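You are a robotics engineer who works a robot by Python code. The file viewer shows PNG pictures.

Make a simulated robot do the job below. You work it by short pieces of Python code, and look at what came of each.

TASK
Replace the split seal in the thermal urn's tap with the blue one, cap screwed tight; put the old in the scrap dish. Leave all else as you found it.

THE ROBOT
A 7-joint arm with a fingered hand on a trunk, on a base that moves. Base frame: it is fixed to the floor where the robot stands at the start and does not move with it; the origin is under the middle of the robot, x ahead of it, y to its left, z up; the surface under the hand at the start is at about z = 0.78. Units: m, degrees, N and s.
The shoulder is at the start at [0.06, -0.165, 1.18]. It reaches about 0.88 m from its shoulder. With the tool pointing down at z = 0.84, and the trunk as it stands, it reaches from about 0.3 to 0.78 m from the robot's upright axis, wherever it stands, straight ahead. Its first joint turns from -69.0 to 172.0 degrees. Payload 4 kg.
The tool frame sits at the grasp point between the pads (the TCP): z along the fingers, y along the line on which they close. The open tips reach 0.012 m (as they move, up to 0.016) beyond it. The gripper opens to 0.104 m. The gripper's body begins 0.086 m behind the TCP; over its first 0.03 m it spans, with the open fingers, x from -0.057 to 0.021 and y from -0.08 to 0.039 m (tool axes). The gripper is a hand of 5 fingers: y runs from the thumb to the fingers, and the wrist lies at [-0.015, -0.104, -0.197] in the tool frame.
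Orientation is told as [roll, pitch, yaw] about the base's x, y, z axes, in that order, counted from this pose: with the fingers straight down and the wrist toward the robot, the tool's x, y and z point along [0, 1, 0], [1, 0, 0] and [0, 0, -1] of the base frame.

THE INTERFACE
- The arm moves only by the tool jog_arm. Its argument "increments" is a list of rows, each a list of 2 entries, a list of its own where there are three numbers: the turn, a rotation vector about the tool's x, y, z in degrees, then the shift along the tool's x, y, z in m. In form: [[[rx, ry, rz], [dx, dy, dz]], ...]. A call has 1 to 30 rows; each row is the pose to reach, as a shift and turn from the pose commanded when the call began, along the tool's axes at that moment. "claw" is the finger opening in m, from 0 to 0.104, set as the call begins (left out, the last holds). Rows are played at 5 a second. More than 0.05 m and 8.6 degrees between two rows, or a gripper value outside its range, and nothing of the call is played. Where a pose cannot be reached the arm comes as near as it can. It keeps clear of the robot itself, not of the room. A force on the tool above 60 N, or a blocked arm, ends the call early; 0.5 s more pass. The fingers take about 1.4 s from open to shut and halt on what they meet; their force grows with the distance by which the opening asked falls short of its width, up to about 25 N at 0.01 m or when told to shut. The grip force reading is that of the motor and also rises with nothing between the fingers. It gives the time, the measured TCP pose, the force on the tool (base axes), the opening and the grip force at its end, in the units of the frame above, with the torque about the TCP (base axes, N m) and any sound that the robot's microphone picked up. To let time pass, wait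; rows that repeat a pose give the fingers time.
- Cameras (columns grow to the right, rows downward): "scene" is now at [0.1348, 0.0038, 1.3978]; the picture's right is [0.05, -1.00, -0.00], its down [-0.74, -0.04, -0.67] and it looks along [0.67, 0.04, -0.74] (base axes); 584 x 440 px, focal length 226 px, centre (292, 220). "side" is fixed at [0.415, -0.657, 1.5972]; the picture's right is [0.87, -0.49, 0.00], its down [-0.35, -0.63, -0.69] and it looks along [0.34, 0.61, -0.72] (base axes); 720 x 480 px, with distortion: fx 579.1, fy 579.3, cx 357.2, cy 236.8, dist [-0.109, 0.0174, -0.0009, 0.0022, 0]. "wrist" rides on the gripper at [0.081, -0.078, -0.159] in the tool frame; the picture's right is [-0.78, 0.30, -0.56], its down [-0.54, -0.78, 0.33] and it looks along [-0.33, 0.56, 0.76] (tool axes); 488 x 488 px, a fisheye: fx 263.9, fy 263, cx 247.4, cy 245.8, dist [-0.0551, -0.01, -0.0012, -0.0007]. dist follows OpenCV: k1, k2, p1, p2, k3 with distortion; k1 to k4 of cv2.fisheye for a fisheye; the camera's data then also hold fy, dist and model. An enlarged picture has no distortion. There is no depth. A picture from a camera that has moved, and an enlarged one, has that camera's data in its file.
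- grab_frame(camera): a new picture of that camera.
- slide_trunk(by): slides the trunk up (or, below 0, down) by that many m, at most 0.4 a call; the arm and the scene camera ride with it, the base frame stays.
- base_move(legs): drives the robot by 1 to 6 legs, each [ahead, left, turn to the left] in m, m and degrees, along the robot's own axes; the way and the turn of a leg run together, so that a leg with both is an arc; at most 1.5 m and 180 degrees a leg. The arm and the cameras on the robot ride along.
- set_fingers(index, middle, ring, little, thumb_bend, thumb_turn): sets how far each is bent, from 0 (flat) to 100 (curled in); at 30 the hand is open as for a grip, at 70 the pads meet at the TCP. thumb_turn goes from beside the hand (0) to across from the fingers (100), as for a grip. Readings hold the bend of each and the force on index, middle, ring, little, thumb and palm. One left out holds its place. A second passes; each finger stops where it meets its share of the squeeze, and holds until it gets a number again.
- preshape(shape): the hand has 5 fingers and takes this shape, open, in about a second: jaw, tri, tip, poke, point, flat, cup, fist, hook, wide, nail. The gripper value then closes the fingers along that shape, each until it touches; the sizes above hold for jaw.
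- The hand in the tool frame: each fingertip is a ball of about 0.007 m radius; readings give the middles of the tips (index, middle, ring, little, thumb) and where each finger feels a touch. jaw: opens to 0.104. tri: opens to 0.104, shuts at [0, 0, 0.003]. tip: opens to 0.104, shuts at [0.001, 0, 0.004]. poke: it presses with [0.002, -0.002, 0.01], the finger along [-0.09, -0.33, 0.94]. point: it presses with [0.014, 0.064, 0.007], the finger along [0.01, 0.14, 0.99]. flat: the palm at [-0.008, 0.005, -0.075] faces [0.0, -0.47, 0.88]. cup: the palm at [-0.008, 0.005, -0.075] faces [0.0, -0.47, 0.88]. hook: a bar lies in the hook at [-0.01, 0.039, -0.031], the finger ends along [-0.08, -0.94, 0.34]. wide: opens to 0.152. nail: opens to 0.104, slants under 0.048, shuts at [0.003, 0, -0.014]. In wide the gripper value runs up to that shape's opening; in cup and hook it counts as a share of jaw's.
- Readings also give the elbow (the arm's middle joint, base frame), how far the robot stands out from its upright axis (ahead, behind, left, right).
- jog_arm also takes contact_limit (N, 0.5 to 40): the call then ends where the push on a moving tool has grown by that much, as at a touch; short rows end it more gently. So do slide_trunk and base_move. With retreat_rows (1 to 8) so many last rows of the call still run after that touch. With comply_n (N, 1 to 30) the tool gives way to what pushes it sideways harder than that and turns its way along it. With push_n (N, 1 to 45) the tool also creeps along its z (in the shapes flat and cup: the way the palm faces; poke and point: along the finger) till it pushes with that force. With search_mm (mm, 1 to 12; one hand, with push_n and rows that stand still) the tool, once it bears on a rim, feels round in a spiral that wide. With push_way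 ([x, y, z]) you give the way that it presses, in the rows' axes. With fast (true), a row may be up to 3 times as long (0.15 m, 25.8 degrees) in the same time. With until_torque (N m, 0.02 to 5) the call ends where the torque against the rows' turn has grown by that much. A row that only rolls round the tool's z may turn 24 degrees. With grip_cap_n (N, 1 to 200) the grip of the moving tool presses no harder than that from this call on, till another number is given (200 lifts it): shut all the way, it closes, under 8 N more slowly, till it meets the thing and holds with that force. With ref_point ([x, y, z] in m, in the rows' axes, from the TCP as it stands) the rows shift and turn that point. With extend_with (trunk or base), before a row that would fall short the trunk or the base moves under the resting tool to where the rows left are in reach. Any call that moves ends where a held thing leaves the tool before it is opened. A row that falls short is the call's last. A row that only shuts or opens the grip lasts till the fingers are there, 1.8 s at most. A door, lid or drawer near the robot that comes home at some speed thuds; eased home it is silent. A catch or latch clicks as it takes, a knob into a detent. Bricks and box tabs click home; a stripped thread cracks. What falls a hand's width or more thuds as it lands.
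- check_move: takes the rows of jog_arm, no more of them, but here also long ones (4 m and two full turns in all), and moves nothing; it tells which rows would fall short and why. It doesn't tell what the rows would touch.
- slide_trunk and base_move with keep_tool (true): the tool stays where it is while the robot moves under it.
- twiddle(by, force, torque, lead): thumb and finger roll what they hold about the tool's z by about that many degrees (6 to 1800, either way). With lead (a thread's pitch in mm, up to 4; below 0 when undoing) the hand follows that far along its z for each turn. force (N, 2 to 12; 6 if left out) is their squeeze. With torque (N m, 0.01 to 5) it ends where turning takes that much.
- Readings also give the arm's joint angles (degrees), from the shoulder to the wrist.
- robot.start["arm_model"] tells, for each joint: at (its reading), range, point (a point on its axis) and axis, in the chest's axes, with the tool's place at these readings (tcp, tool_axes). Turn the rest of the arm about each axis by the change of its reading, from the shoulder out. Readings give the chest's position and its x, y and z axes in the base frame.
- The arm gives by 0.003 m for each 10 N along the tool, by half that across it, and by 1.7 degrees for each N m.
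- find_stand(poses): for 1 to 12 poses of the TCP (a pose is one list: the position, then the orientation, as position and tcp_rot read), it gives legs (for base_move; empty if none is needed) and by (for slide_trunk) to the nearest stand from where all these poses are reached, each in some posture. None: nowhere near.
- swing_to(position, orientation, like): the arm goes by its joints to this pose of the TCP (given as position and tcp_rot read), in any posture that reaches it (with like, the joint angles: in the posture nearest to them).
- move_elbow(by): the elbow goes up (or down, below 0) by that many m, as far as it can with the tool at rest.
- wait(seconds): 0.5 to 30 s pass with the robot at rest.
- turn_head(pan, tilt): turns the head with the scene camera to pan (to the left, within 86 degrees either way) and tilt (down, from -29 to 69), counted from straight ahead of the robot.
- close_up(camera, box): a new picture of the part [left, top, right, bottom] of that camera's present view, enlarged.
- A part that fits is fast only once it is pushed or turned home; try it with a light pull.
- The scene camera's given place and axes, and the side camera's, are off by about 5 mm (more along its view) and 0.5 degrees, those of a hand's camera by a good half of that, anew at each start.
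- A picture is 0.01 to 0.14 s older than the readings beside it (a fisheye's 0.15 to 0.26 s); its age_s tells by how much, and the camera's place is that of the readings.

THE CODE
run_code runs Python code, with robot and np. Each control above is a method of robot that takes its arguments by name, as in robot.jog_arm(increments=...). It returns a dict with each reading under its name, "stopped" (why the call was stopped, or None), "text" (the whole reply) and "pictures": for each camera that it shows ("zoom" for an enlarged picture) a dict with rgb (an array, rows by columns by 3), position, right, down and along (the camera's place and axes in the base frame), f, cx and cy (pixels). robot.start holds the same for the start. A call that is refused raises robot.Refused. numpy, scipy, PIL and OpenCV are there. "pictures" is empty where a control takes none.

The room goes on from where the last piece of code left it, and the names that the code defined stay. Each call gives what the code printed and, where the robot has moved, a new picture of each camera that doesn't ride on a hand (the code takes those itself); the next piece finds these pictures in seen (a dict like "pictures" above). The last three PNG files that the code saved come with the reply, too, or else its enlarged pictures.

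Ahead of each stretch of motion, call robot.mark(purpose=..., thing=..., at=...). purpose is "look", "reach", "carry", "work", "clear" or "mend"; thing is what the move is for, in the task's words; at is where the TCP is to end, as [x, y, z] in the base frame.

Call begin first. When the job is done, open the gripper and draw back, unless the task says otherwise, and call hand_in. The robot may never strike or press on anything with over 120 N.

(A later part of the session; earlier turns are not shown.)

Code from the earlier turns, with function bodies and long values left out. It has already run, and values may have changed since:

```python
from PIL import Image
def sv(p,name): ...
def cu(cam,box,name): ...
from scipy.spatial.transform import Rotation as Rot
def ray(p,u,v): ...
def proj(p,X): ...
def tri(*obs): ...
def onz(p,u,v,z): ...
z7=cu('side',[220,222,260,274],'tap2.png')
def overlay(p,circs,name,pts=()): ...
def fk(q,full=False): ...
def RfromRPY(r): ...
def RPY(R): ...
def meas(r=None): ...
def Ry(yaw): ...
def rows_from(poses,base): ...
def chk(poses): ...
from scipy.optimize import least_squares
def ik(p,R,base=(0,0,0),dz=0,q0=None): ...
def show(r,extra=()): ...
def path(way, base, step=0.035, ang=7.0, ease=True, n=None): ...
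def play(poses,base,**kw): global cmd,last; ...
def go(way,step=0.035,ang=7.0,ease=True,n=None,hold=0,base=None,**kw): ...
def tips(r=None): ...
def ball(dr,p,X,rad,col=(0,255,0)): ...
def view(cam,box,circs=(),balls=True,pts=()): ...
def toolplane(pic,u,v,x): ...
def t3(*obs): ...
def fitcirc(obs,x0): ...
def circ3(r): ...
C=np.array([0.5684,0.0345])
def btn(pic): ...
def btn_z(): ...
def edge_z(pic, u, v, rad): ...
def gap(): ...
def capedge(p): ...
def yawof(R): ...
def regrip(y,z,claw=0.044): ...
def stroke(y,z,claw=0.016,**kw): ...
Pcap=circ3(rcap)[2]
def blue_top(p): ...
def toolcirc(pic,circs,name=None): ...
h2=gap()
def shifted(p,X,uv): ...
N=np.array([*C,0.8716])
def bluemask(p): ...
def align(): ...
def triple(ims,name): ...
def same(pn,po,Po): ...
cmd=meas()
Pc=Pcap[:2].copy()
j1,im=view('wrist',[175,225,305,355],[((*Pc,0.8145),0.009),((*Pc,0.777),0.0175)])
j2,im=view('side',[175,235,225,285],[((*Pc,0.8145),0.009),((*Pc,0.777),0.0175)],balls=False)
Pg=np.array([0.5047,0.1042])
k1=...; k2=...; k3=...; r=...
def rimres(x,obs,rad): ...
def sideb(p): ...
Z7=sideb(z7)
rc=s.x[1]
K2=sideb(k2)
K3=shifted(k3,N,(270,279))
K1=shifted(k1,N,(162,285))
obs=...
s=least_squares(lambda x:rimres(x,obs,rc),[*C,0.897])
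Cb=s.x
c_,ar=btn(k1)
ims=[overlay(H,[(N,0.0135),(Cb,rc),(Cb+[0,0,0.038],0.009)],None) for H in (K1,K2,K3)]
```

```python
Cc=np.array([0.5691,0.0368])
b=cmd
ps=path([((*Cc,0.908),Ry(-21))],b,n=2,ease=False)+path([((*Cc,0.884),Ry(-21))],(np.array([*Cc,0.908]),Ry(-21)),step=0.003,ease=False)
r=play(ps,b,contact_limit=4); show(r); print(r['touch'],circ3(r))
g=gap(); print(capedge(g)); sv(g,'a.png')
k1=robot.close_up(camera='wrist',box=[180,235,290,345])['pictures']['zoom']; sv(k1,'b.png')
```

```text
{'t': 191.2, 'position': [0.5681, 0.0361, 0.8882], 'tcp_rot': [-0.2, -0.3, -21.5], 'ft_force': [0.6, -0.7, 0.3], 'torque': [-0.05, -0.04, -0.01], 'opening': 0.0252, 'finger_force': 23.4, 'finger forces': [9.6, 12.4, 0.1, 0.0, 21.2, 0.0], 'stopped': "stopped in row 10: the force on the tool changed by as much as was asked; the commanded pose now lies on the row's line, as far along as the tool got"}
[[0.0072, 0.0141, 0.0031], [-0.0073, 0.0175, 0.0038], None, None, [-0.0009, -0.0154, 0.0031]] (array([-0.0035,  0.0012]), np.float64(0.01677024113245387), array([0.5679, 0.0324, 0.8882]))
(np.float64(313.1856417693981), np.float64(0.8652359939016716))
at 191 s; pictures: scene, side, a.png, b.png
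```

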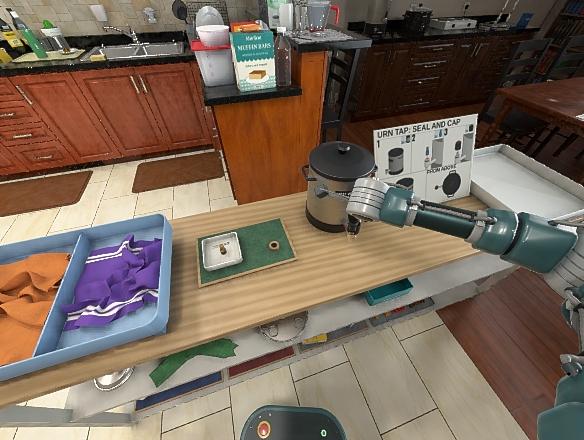

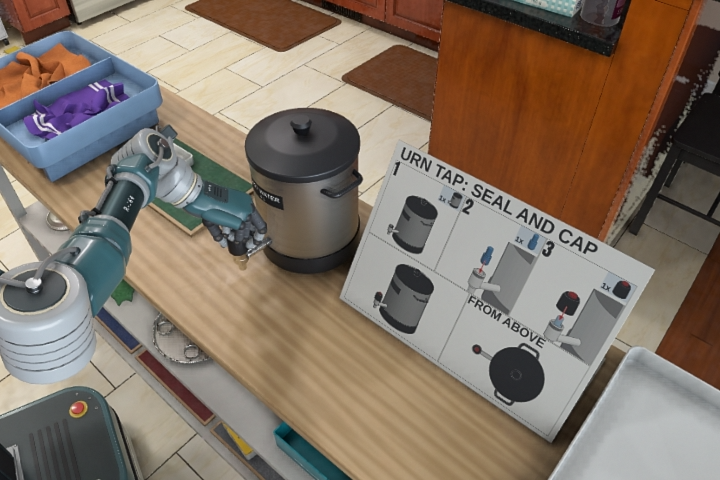

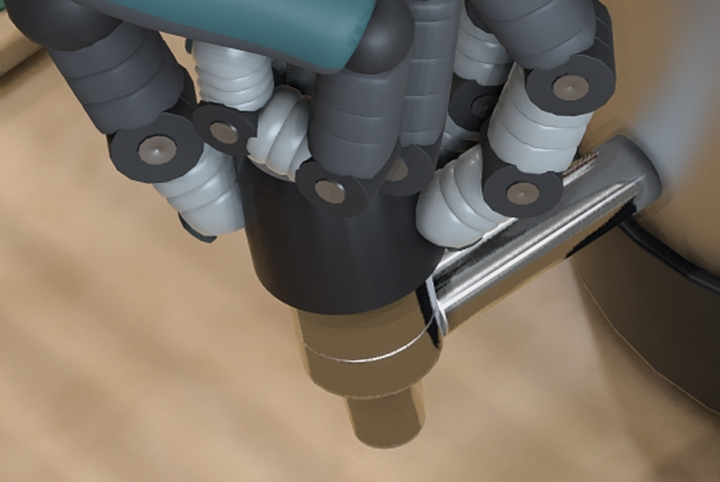

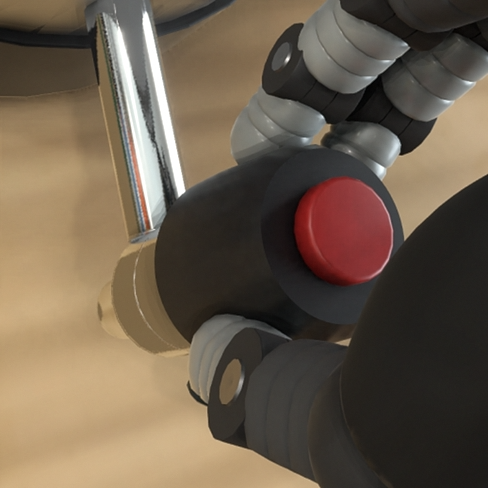

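```python
robot.mark(purpose='work',thing='cap of the tap',at=[0.5684,0.0345,0.884])
cmd=(np.array([*Cc,0.8882]),Ry(-21))
cin=np.array([-0.0023,0.0012,0]); Ax=cmd[0]+Ry(-21)@cin
ps=[cmd]+[(Ax-Ry(y)@cin,Ry(y)) for y in np.linspace(-21,-77,8)[1:]]
r=play(ps,cmd,push_n=3,until_torque=0.3); show(r); print(circ3(r))
cmd=(np.array([*ps[-1][0][:2],r['position'][2]]),ps[-1][1]) if not r['stopped'] else meas()
g=gap(); print(capedge(g)); sv(g,'a.png')
```

```text
{'t': 193.3, 'position': [0.5701, 0.0357, 0.8876], 'tcp_rot': [0.1, -0.2, -77.5], 'ft_force': [-0.5, 0.3, 4.5], 'torque': [-0.03, -0.02, 0.04], 'opening': 0.0243, 'finger_force': 20.9, 'finger forces': [9.2, 12.0, 0.1, 0.0, 19.1, 0.0], 'stopped': None}
(array([-0.0017,  0.0003]), np.float64(0.017220994408680503), array([0.5685, 0.035 , 0.8876]))
(np.float64(314.0), np.float64(0.8650216230969031))
at 193 s; pictures: scene, side, a.png
```

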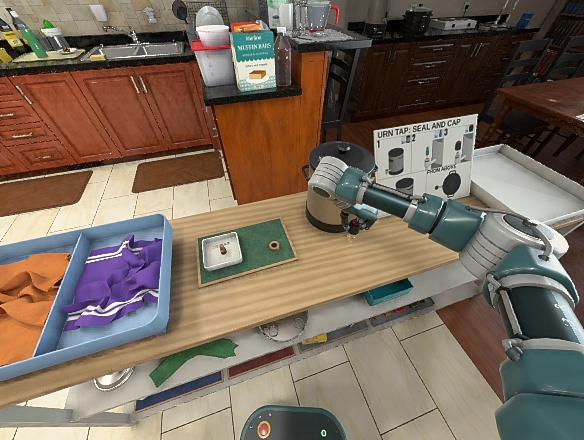

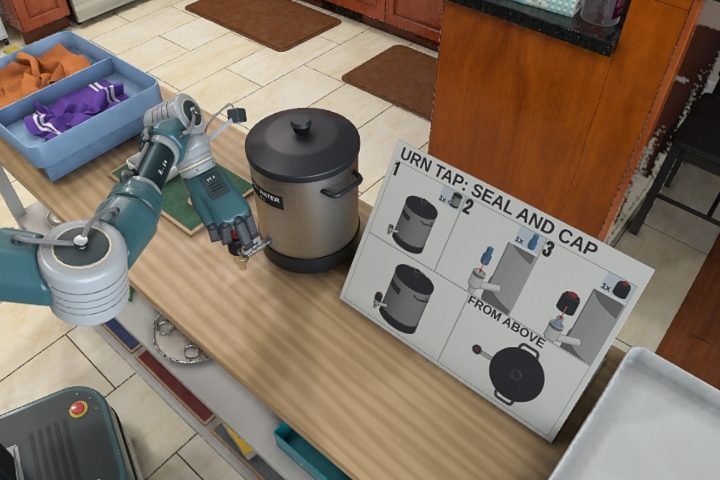

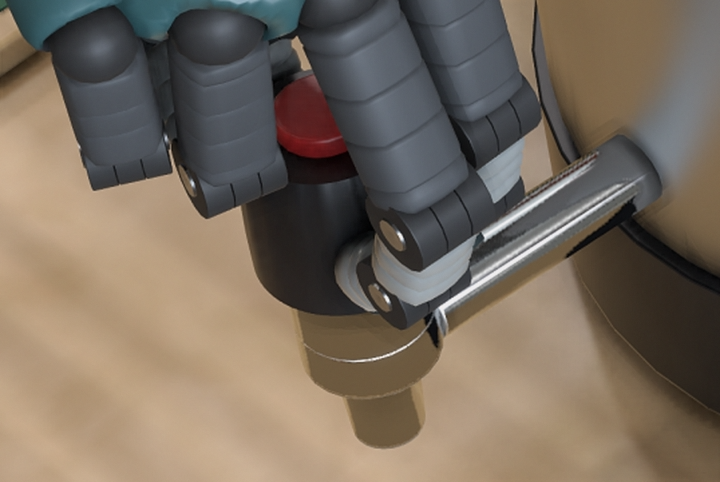

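```python
ez=0.8650; ns=1
def resync(r):
    # keep my note of the commanded height in step with the free hand's reading
    global cmd
    cmd=(np.array([cmd[0][0],cmd[0][1],r['position'][2]]),cmd[1])
def cw(zg,tq=0.2,claw=0.018):
    global ez,ns
    r=regrip(-21,zg); pos=r['position']; f0=r['ft_force']
    e=capedge(gap())[1]; ez=e
    r=stroke(-77,zg-0.0012,claw=claw,until_torque=tq); ns+=1
    print(ns,'edge before',round(e,5),'open pos',pos,f0,r['joint angles'][5],circ3(r)[2])
    return r
for k in range(5):
    r=cw(round(ez+0.023,4))
    if r['stopped'] or r['torque'][2]>0.12: break
```

```text
{'t': 198.2, 'position': [0.5681, 0.0345, 0.8856], 'tcp_rot': [-0.2, 0.0, -77.0], 'ft_force': [1.2, -0.2, 0.7], 'torque': [0.02, 0.0, 0.02], 'opening': 0.0258, 'finger_force': 18.9, 'finger forces': [8.8, 6.8, 0.1, 0.0, 15.9, 0.1], 'stopped': None}
2 edge before 0.86503 open pos [0.5666, 0.0346, 0.8882] [-0.2, 0.9, 0.7] -110.9 [0.5699 0.0347 0.8856]
{'t': 202.5, 'position': [0.5672, 0.0351, 0.8882], 'tcp_rot': [0.1, -0.1, -77.4], 'ft_force': [2.0, 0.3, 2.3], 'torque': [-0.02, -0.01, 0.02], 'opening': 0.026, 'finger_force': 18.6, 'finger forces': [9.4, 8.9, 0.0, 0.0, 17.8, 0.0], 'stopped': None}
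3 edge before 0.86482 open pos [0.5662, 0.035, 0.8883] [0.1, 0.3, 0.0] -108.7 [0.5686 0.0344 0.8882]
{'t': 206.9, 'position': [0.5669, 0.0343, 0.8877], 'tcp_rot': [0.2, -0.3, -77.5], 'ft_force': [0.7, -0.3, 4.1], 'torque': [-0.03, -0.04, 0.05], 'opening': 0.0258, 'finger_force': 18.3, 'finger forces': [9.6, 9.0, 0.1, 0.0, 17.5, 0.0], 'stopped': None}
4 edge before 0.86455 open pos [0.5658, 0.0343, 0.8879] [0.6, 0.5, -0.1] -107.6 [0.5688 0.0351 0.8877]
{'t': 211.5, 'position': [0.5675, 0.0356, 0.8868], 'tcp_rot': [0.1, -0.1, -77.2], 'ft_force': [0.1, 1.5, 2.5], 'torque': [0.01, -0.05, 0.04], 'opening': 0.0253, 'finger_force': 19.5, 'finger forces': [11.0, 9.4, 0.1, 0.1, 19.5, 0.1], 'stopped': None}
5 edge before 0.86432 open pos [0.566, 0.0332, 0.8875] [-0.3, -0.2, 0.1] -106.9 [0.5667 0.0352 0.8868]
{'t': 215.9, 'position': [0.567, 0.0343, 0.8862], 'tcp_rot': [0.0, -0.1, -77.4], 'ft_force': [2.0, -0.6, 1.7], 'torque': [0.01, -0.01, 0.04], 'opening': 0.0251, 'finger_force': 16.7, 'finger forces': [9.5, 7.5, 0.0, 0.1, 16.3, 0.1], 'stopped': None}
6 edge before 0.86414 open pos [0.5673, 0.0353, 0.887] [-0.1, 0.0, -0.9] -106.6 [0.5682 0.0348 0.8862]
at 216 s; pictures: scene, side, 218_zoom.png, 221_zoom.png, 224_zoom.png
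```

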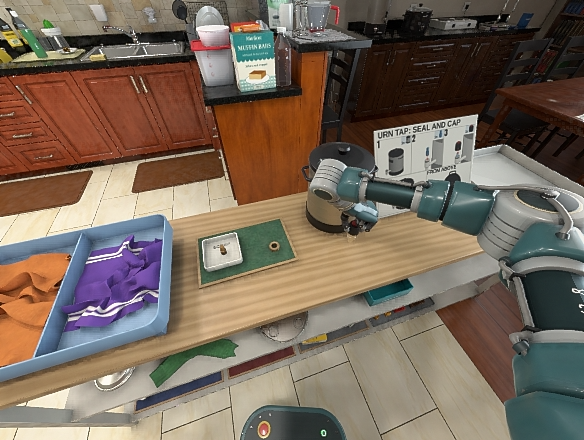

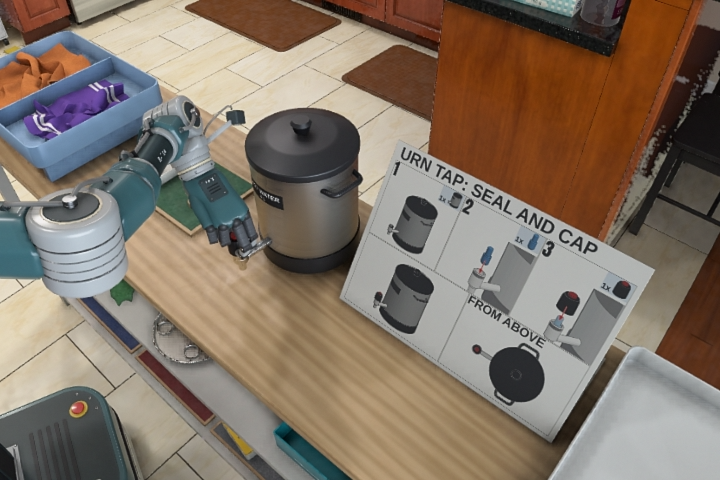

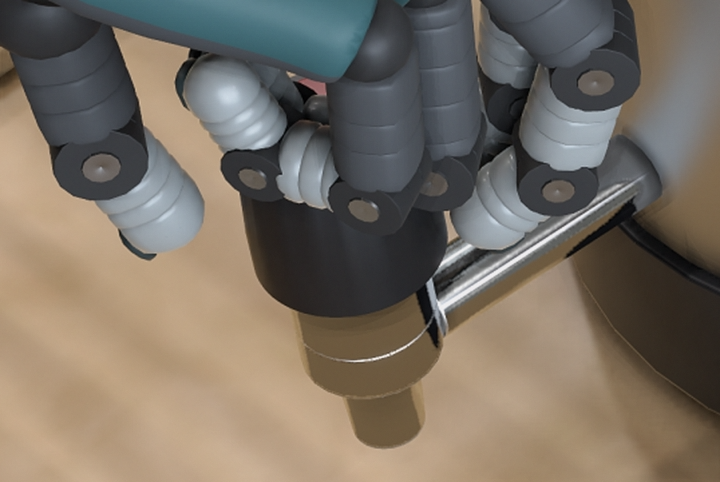

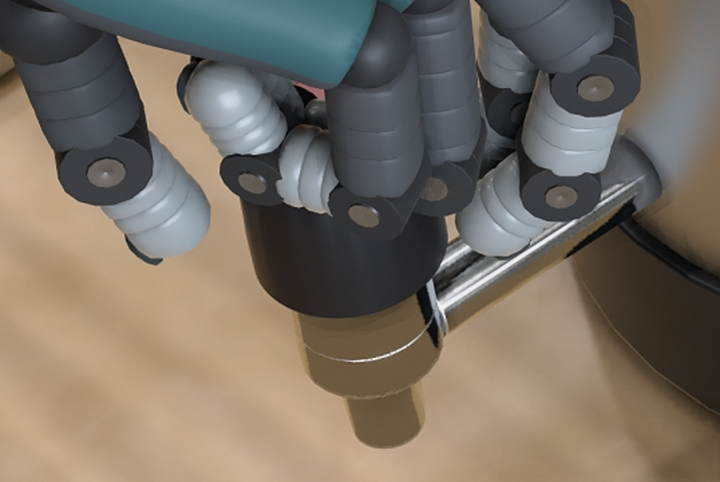

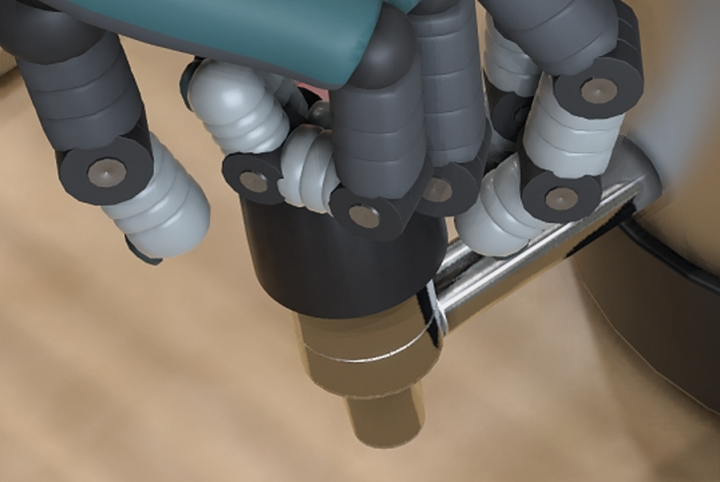

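```python
cmd=(cmd[0]-np.array([0.0012,0,0]),cmd[1])
for k in range(12):
    r=cw(round(ez+0.023,4))
    if r['stopped'] or r['torque'][2]>0.12 or ez<0.8616: break
g=gap(); sv(g,'a.png')
```

```text
{'t': 220.3, 'position': [0.5683, 0.0354, 0.8859], 'tcp_rot': [0.0, -0.2, -77.2], 'ft_force': [-0.4, -0.1, 1.0], 'torque': [-0.01, -0.02, -0.01], 'opening': 0.0236, 'finger_force': 15.2, 'finger forces': [7.9, 8.7, 0.1, 0.1, 15.5, 0.0], 'stopped': None}
7 edge before 0.86393 open pos [0.5687, 0.0342, 0.8871] [0.2, 0.3, 0.0] -106.8 [0.5689 0.0366 0.8859]
{'t': 225.0, 'position': [0.5677, 0.0346, 0.8858], 'tcp_rot': [0.0, -0.2, -77.5], 'ft_force': [-1.5, -1.0, 3.5], 'torque': [-0.02, 0.0, 0.06], 'opening': 0.0235, 'finger_force': 14.1, 'finger forces': [8.3, 7.0, 0.1, 0.0, 14.5, 0.1], 'stopped': None}
8 edge before 0.86371 open pos [0.5683, 0.0349, 0.8872] [-0.5, -0.2, -0.1] -107.2 [0.5688 0.0347 0.8858]
{'t': 230.0, 'position': [0.5694, 0.0365, 0.8854], 'tcp_rot': [0.1, 0.1, -77.1], 'ft_force': [0.4, 2.0, 1.6], 'torque': [-0.02, -0.02, 0.01], 'opening': 0.0265, 'finger_force': 21.0, 'finger forces': [7.7, 9.7, 0.0, 0.0, 18.8, 0.1], 'stopped': None}
9 edge before 0.86345 open pos [0.5679, 0.0355, 0.8855] [-0.1, -0.1, 1.1] -105.8 [0.568  0.0347 0.8854]
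{'t': 234.4, 'position': [0.5683, 0.0348, 0.8861], 'tcp_rot': [0.0, -0.3, -77.2], 'ft_force': [0.8, 1.5, 1.5], 'torque': [0.04, 0.0, 0.02], 'opening': 0.0248, 'finger_force': 16.5, 'finger forces': [9.0, 7.2, 0.0, 0.0, 15.4, 0.0], 'stopped': None}
10 edge before 0.86322 open pos [0.569, 0.0353, 0.8872] [0.4, -1.1, 0.1] -106.6 [0.5698 0.035  0.8861]
{'t': 239.5, 'position': [0.5675, 0.0346, 0.8853], 'tcp_rot': [0.2, -0.1, -77.2], 'ft_force': [0.4, 3.7, 0.7], 'torque': [0.02, -0.01, 0.04], 'opening': 0.0255, 'finger_force': 17.9, 'finger forces': [7.8, 6.9, 0.0, 0.1, 16.9, 0.0], 'stopped': None}
11 edge before 0.86299 open pos [0.5685, 0.0344, 0.8864] [-0.3, 0.1, 0.8] -106.7 [0.568  0.0342 0.8853]
{'t': 244.0, 'position': [0.5674, 0.0349, 0.8849], 'tcp_rot': [-0.2, -0.1, -77.1], 'ft_force': [-1.7, 1.6, 0.8], 'torque': [-0.02, -0.02, 0.03], 'opening': 0.0274, 'finger_force': 15.5, 'finger forces': [6.3, 6.6, 0.1, 0.0, 12.5, 0.0], 'stopped': None}
12 edge before 0.86275 open pos [0.5679, 0.0346, 0.8856] [1.0, 0.1, -0.1] -107.1 [0.5682 0.034  0.8849]
{'t': 248.4, 'position': [0.5681, 0.0351, 0.8846], 'tcp_rot': [0.0, -0.4, -77.1], 'ft_force': [0.0, 3.6, 0.3], 'torque': [0.07, 0.01, 0.04], 'opening': 0.0259, 'finger_force': 20.0, 'finger forces': [8.8, 9.1, 0.0, 0.1, 19.6, 0.0], 'stopped': None}
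13 edge before 0.86251 open pos [0.568, 0.0346, 0.8856] [0.0, 0.8, 0.0] -107.0 [0.5673 0.0341 0.8846]
{'t': 252.8, 'position': [0.5679, 0.0345, 0.8858], 'tcp_rot': [0.0, -0.4, -77.0], 'ft_force': [1.1, 2.8, 2.0], 'torque': [-0.01, 0.02, 0.02], 'opening': 0.0251, 'finger_force': 18.7, 'finger forces': [9.7, 7.6, 0.1, 0.0, 17.8, 0.1], 'stopped': None}
14 edge before 0.86226 open pos [0.5688, 0.0353, 0.8866] [-0.2, 0.3, 1.3] -107.1 [0.5713 0.0345 0.8858]
{'t': 257.3, 'position': [0.5683, 0.0338, 0.8845], 'tcp_rot': [0.1, -0.1, -77.5], 'ft_force': [0.1, 3.4, 1.7], 'torque': [0.0, 0.01, 0.03], 'opening': 0.026, 'finger_force': 19.6, 'finger forces': [8.5, 7.7, 0.0, 0.0, 18.1, 0.0], 'stopped': None}
15 edge before 0.86207 open pos [0.5682, 0.0347, 0.8857] [0.3, -0.8, -0.2] -107.0 [0.5665 0.0333 0.8845]
{'t': 261.7, 'position': [0.5664, 0.0332, 0.885], 'tcp_rot': [-0.2, -0.2, -77.5], 'ft_force': [-0.1, -0.2, 3.3], 'torque': [0.02, 0.0, 0.0], 'opening': 0.0247, 'finger_force': 16.4, 'finger forces': [8.2, 7.8, 0.0, 0.0, 15.7, 0.1], 'stopped': None}
16 edge before 0.8618 open pos [0.5676, 0.0333, 0.8857] [0.2, 0.6, -0.4] -107.7 [0.5672 0.0337 0.885 ]
{'t': 266.5, 'position': [0.5681, 0.0332, 0.8848], 'tcp_rot': [-0.1, -0.1, -77.1], 'ft_force': [-3.8, -1.4, 2.1], 'torque': [-0.02, 0.0, 0.02], 'opening': 0.0246, 'finger_force': 15.9, 'finger forces': [8.0, 8.4, 0.0, 0.1, 16.1, 0.0], 'stopped': None}
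17 edge before 0.86158 open pos [0.5685, 0.0345, 0.885] [0.1, 0.4, 0.6] -107.3 [0.569  0.0343 0.8848]
at 266 s; pictures: scene, side, a.png
```

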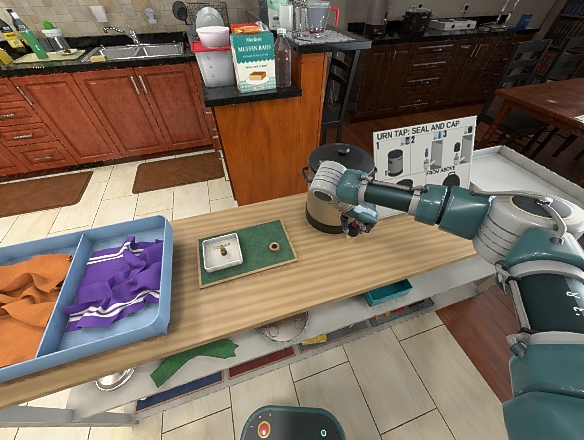

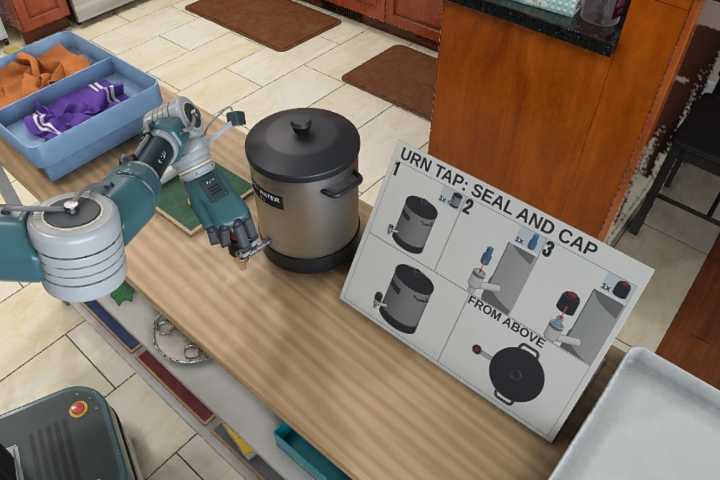

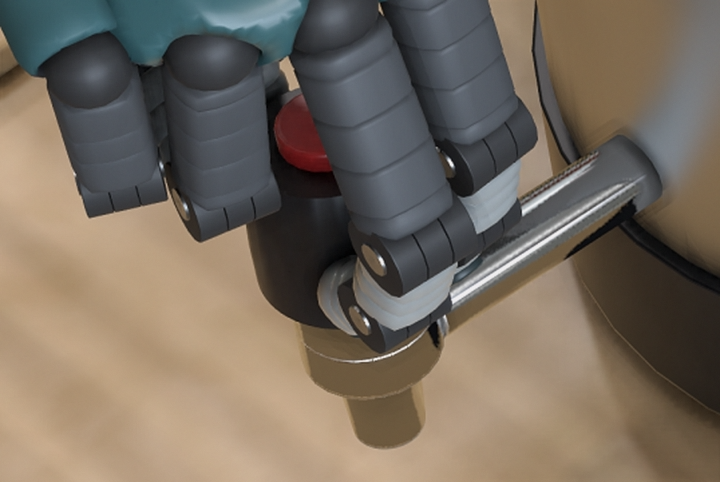

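```python
def slow_cw(tq,n=8):
    global ez,ns
    r=regrip(-21,0.8845); ez=capedge(gap())[1]
    b=cmd; ps=[b]+[(b[0],Ry(v)) for v in np.linspace(-21,-76,n+1)[1:]]
    r=play(ps,b,claw=0.008,until_torque=tq); ns+=1; show(r,['touch','fingertips']); print(ns,'edge before',ez)
    return r
for k in range(3):
    r=slow_cw(0.28,n=8 if k==0 else 12)
    if r['stopped'] or r['torque'][2]>0.15: break
print(r['text'])
g=gap(); sv(g,'a.png')
```

```text
{'t': 271.8, 'position': [0.5683, 0.0334, 0.8848], 'tcp_rot': [-0.2, -0.1, -76.2], 'ft_force': [-1.2, 0.4, -0.4], 'torque': [-0.05, 0.0, 0.04], 'opening': 0.0208, 'finger_force': 25.2, 'finger forces': [16.6, 12.9, 0.0, 0.0, 25.8, 0.1], 'stopped': None, 'touch': [[0.0055, 0.0162, 0.0052], [-0.0081, 0.015, 0.0061], None, None, [0.0002, -0.0174, 0.0027]], 'fingertips': [[0.0085, 0.0203, 0.0036], [-0.0099, 0.0184, 0.0043], [-0.0249, -0.0058, -0.0646], [-0.0372, -0.0062, -0.0713], [0.0001, -0.0218, 0.0035]]}
18 edge before 0.861360927426123
{'t': 277.7, 'position': [0.5675, 0.0348, 0.8842], 'tcp_rot': [-0.1, 0.0, -76.3], 'ft_force': [-2.2, 0.0, -0.5], 'torque': [-0.04, 0.0, 0.03], 'opening': 0.0229, 'finger_force': 24.6, 'finger forces': [12.2, 11.6, 0.0, 0.1, 23.8, 0.0], 'stopped': None, 'touch': [[0.0074, 0.0152, 0.0037], [-0.0084, 0.0146, 0.0043], None, None, [0.0005, -0.0173, 0.0029]], 'fingertips': [[0.0091, 0.0188, 0.0042], [-0.0085, 0.0186, 0.0023], [-0.0255, -0.0047, -0.0651], [-0.0373, -0.0062, -0.0697], [-0.0013, -0.0215, 0.0035]]}
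19 edge before 0.8611225713317102
{'t': 285.0, 'position': [0.5683, 0.0354, 0.8842], 'tcp_rot': [-0.2, -0.1, -73.2], 'ft_force': [0.9, 1.2, -0.3], 'torque': [-0.07, -0.03, 0.3], 'opening': 0.0224, 'finger_force': 24.7, 'finger forces': [16.9, 9.6, 0.0, 0.0, 23.3, 0.0], 'stopped': 'stopped in row 13: the torque grew by the amount asked; the commanded pose is now the measured one', 'touch': [[0.0056, 0.0159, 0.0043], [-0.0083, 0.015, 0.0042], None, None, [-0.0022, -0.017, 0.0034]], 'fingertips': [[0.0094, 0.0196, 0.0038], [-0.0101, 0.0193, 0.0033], [-0.0256, -0.0064, -0.0657], [-0.036, -0.0053, -0.0711], [-0.0015, -0.0213, 0.0027]]}
20 edge before 0.8608842392952654
t: 285.0
position: [0.5683, 0.0354, 0.8842]
tcp_rot: [-0.2, -0.1, -73.2]
ft_force: [0.9, 1.2, -0.3]
torque: [-0.07, -0.03, 0.3]
opening: 0.0224
finger_force: 24.7
shape: tri
bend: [60.0, 61.0, 100.0, 100.0, 58.0, 100.0]
finger forces: [16.9, 9.6, 0.0, 0.0, 23.3, 0.0]
fingertips: [[0.0094, 0.0196, 0.0038], [-0.0101, 0.0193, 0.0033], [-0.0256, -0.0064, -0.0657], [-0.036, -0.0053, -0.0711], [-0.0015, -0.0213, 0.0027]]
touch: [[0.0056, 0.0159, 0.0043], [-0.0083, 0.015, 0.0042], -, -, [-0.0022, -0.017, 0.0034]]
joint angles: [82.4, 30.8, -96.1, 90.4, 56.3, -106.1, 132.4]
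elbow: [0.3501, -0.1295, 1.1434]
joints allow a turn about the tool's z of: [50.0, -270.0]
trunk travel left (down, up): [-0.678, 0.232]
robot x, y, heading: [-0.0086, 0.1877, -0.0]
stands out: [0.613, 0.24, 0.24, 0.394]
chest position: [-0.0068, 0.1877, 1.1815]
chest axes: [[1.0, 0.0005, -0.0032], [-0.0005, 1.0, 0.0019], [0.0032, -0.0019, 1.0]]
head pan, tilt: [3.0, 47.5]
stopped in row 13: the torque grew by the amount asked; the commanded pose is now the measured one
at 285 s; pictures: scene, side, a.png
```

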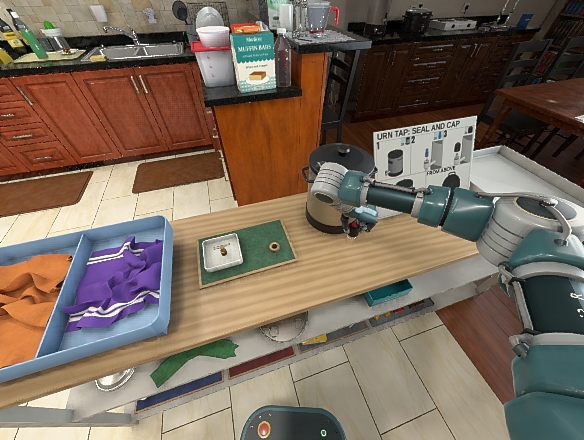

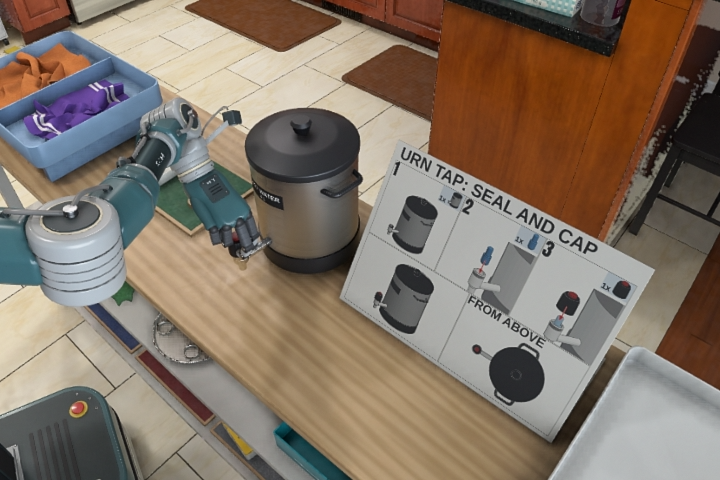

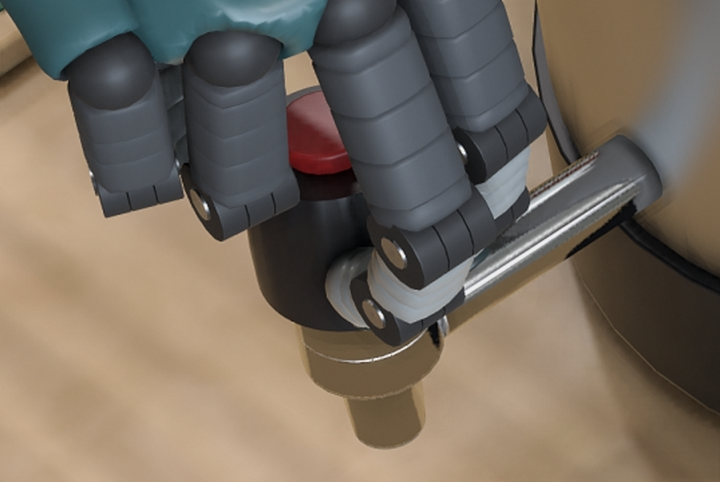

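```python
b=cmd; y0=yawof(b[1])
Rz=lambda a: Rot.from_euler('z',a,degrees=True).as_matrix()
ps=[(b[0],Rz(-a)@b[1]) for a in (1.3,2.6,4.0,4.0,4.0)]
r=play(ps,b,until_torque=0.12); print(r['text'])
```

```text
t: 287.1
position: [0.568, 0.0351, 0.8843]
tcp_rot: [-0.1, 0.1, -76.3]
ft_force: [-1.6, 0.5, 0.5]
mean force: [-1.58, 1.96, -0.03]
torque: [-0.01, 0.0, 0.42]
opening: 0.0223
finger_force: 24.7
shape: tri
bend: [61.0, 62.0, 100.0, 100.0, 58.0, 100.0]
finger forces: [18.3, 8.4, 0.0, 0.0, 24.9, 0.1]
fingertips: [[0.0101, 0.0195, 0.0039], [-0.0101, 0.0193, 0.0033], [-0.0256, -0.0064, -0.0657], [-0.036, -0.0053, -0.0711], [-0.0015, -0.0213, 0.0027]]
touch: [[0.0079, 0.0165, 0.0035], [-0.0084, 0.0152, 0.0038], -, -, [-0.0011, -0.0166, 0.0031]]
joint angles: [83.3, 30.0, -97.4, 89.1, 58.5, -106.2, 135.0]
elbow: [0.3521, -0.1294, 1.1474]
joints allow a turn about the tool's z of: [50.0, -280.0]
trunk travel left (down, up): [-0.678, 0.232]
robot x, y, heading: [-0.0087, 0.1878, -0.0]
stands out: [0.611, 0.24, 0.24, 0.391]
chest position: [-0.0069, 0.1875, 1.1819]
chest axes: [[1.0, 0.0004, -0.0031], [-0.0004, 1.0, 0.002], [0.0031, -0.002, 1.0]]
head pan, tilt: [3.0, 47.5]
stopped in row 5: the torque grew by the amount asked; the commanded pose is now the measured one
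at 287 s; pictures: scene, side
```

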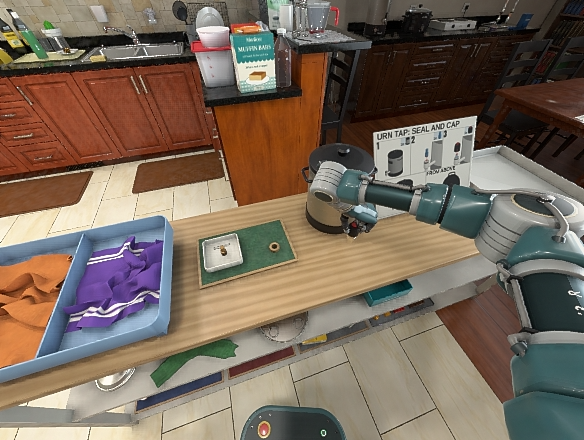

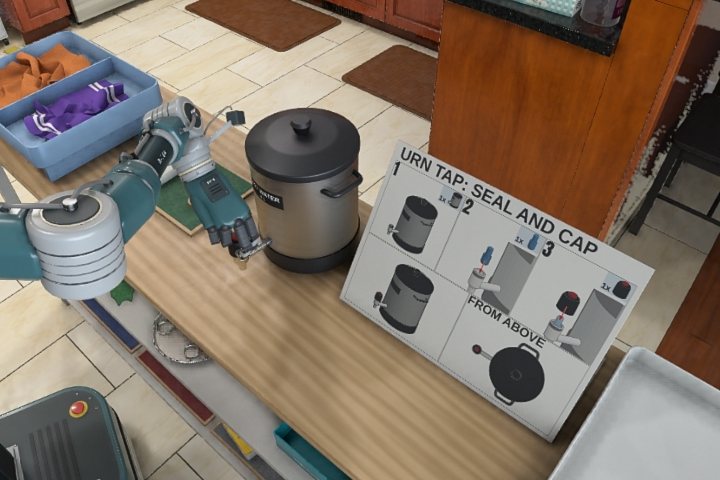

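```python
robot.mark(purpose='clear',thing='cap of the tap',at=[0.43,0.07,1.0])
b=cmd; ps=[b]+path([((0.567,0.035,0.935),Ry(-70)),((0.52,0.045,0.98),Ry(-52)),((0.43,0.07,1.0),Ry(-25))],b,step=0.03)
r=play(ps,b,claw=0.09); print(r['text'])
g=gap(); print('edge',capedge(g),'at start',capedge(z7))
im=Image.new('RGB',(1440,482)); im.paste(Image.fromarray(np.asarray(z7['rgb']).astype(np.uint8)),(0,0)); im.paste(Image.fromarray(np.asarray(g['rgb']).astype(np.uint8)),(720,0)); im.save('a.png')
cu('scene',[190,210,305,295],'b.png')
cu('side',[230,95,390,290],'c.png');
```

```text
t: 291.9
position: [0.4312, 0.071, 0.9993]
tcp_rot: [-0.1, -0.2, -25.9]
ft_force: [0.3, 0.1, -0.2]
torque: [0.01, 0.02, 0.01]
opening: 0.0904
finger_force: 0.1
shape: tri
bend: [35.0, 35.0, 95.0, 96.0, 36.0, 98.0]
finger forces: [0.0, 0.0, 0.0, 0.1, 0.0, 0.0]
fingertips: [[0.0088, 0.0525, 0.0046], [-0.0096, 0.0512, 0.0042], [-0.0254, -0.0078, -0.0551], [-0.0358, -0.0072, -0.0618], [-0.0001, -0.0524, 0.0027]]
joint angles: [103.1, 46.8, -100.8, 135.0, 61.2, -97.9, 112.7]
elbow: [0.2913, -0.2115, 1.2395]
joints allow a turn about the tool's z of: [90.0, -270.0]
trunk travel left (down, up): [-0.678, 0.232]
robot x, y, heading: [-0.0087, 0.1877, -0.0]
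stands out: [0.508, 0.24, 0.24, 0.471]
chest position: [-0.0072, 0.1873, 1.1825]
chest axes: [[1.0, 0.0005, -0.0023], [-0.0005, 1.0, 0.0024], [0.0023, -0.0024, 1.0]]
head pan, tilt: [3.0, 47.5]
edge (np.float64(330.21083172147), np.float64(0.8607415280740435)) at start (np.float64(329.8423645320197), np.float64(0.8608390841659657))
at 292 s; pictures: scene, side, a.png, b.png, c.png
```

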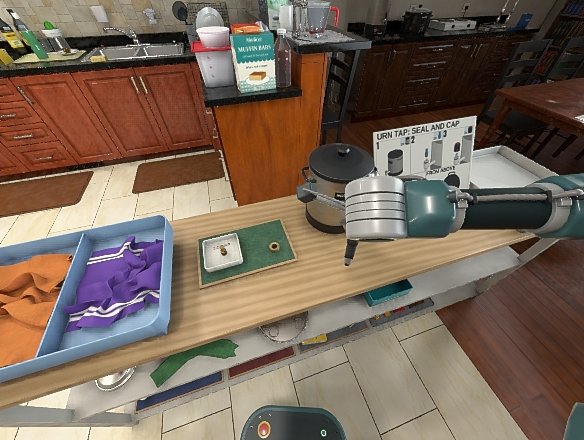

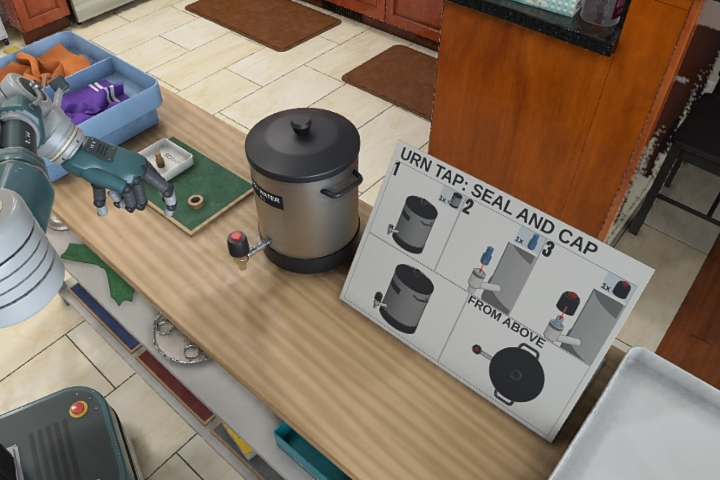

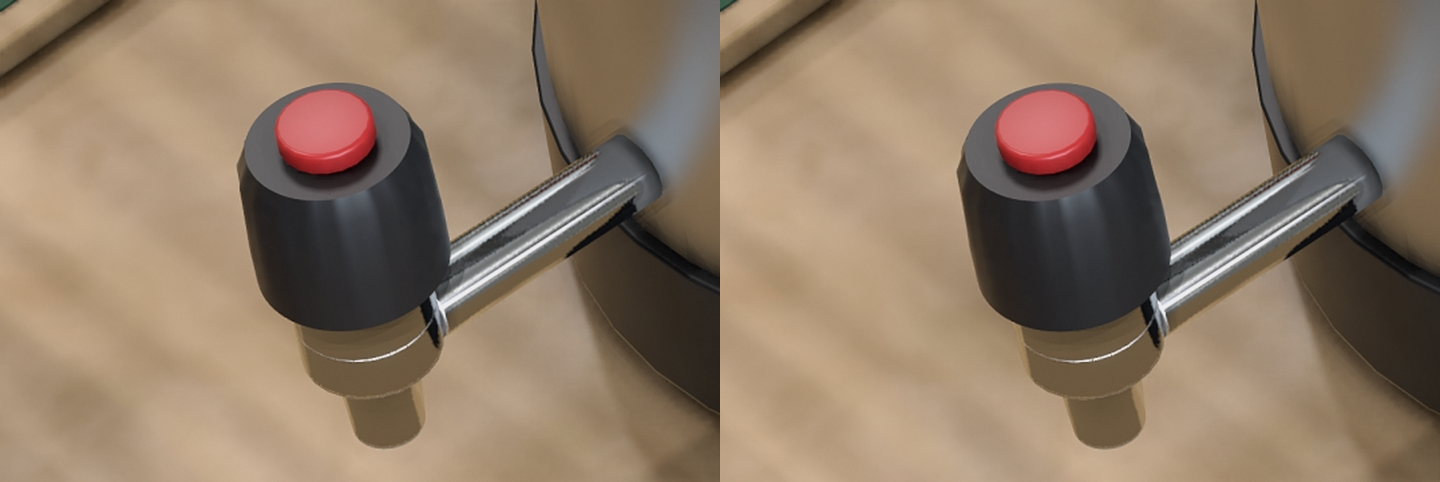

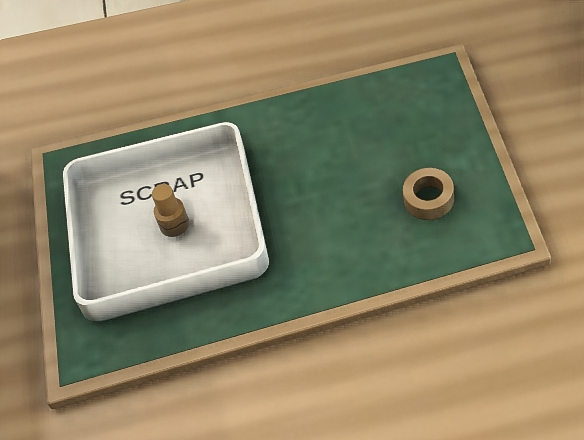

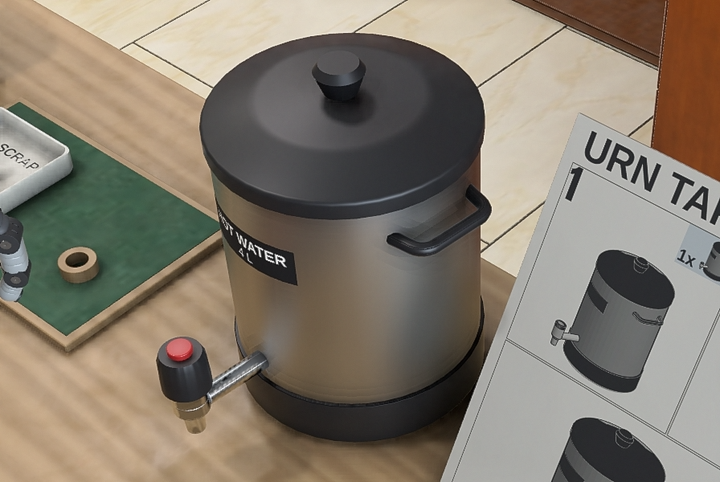

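Request:
hand_in()

```text
Handed in.
```

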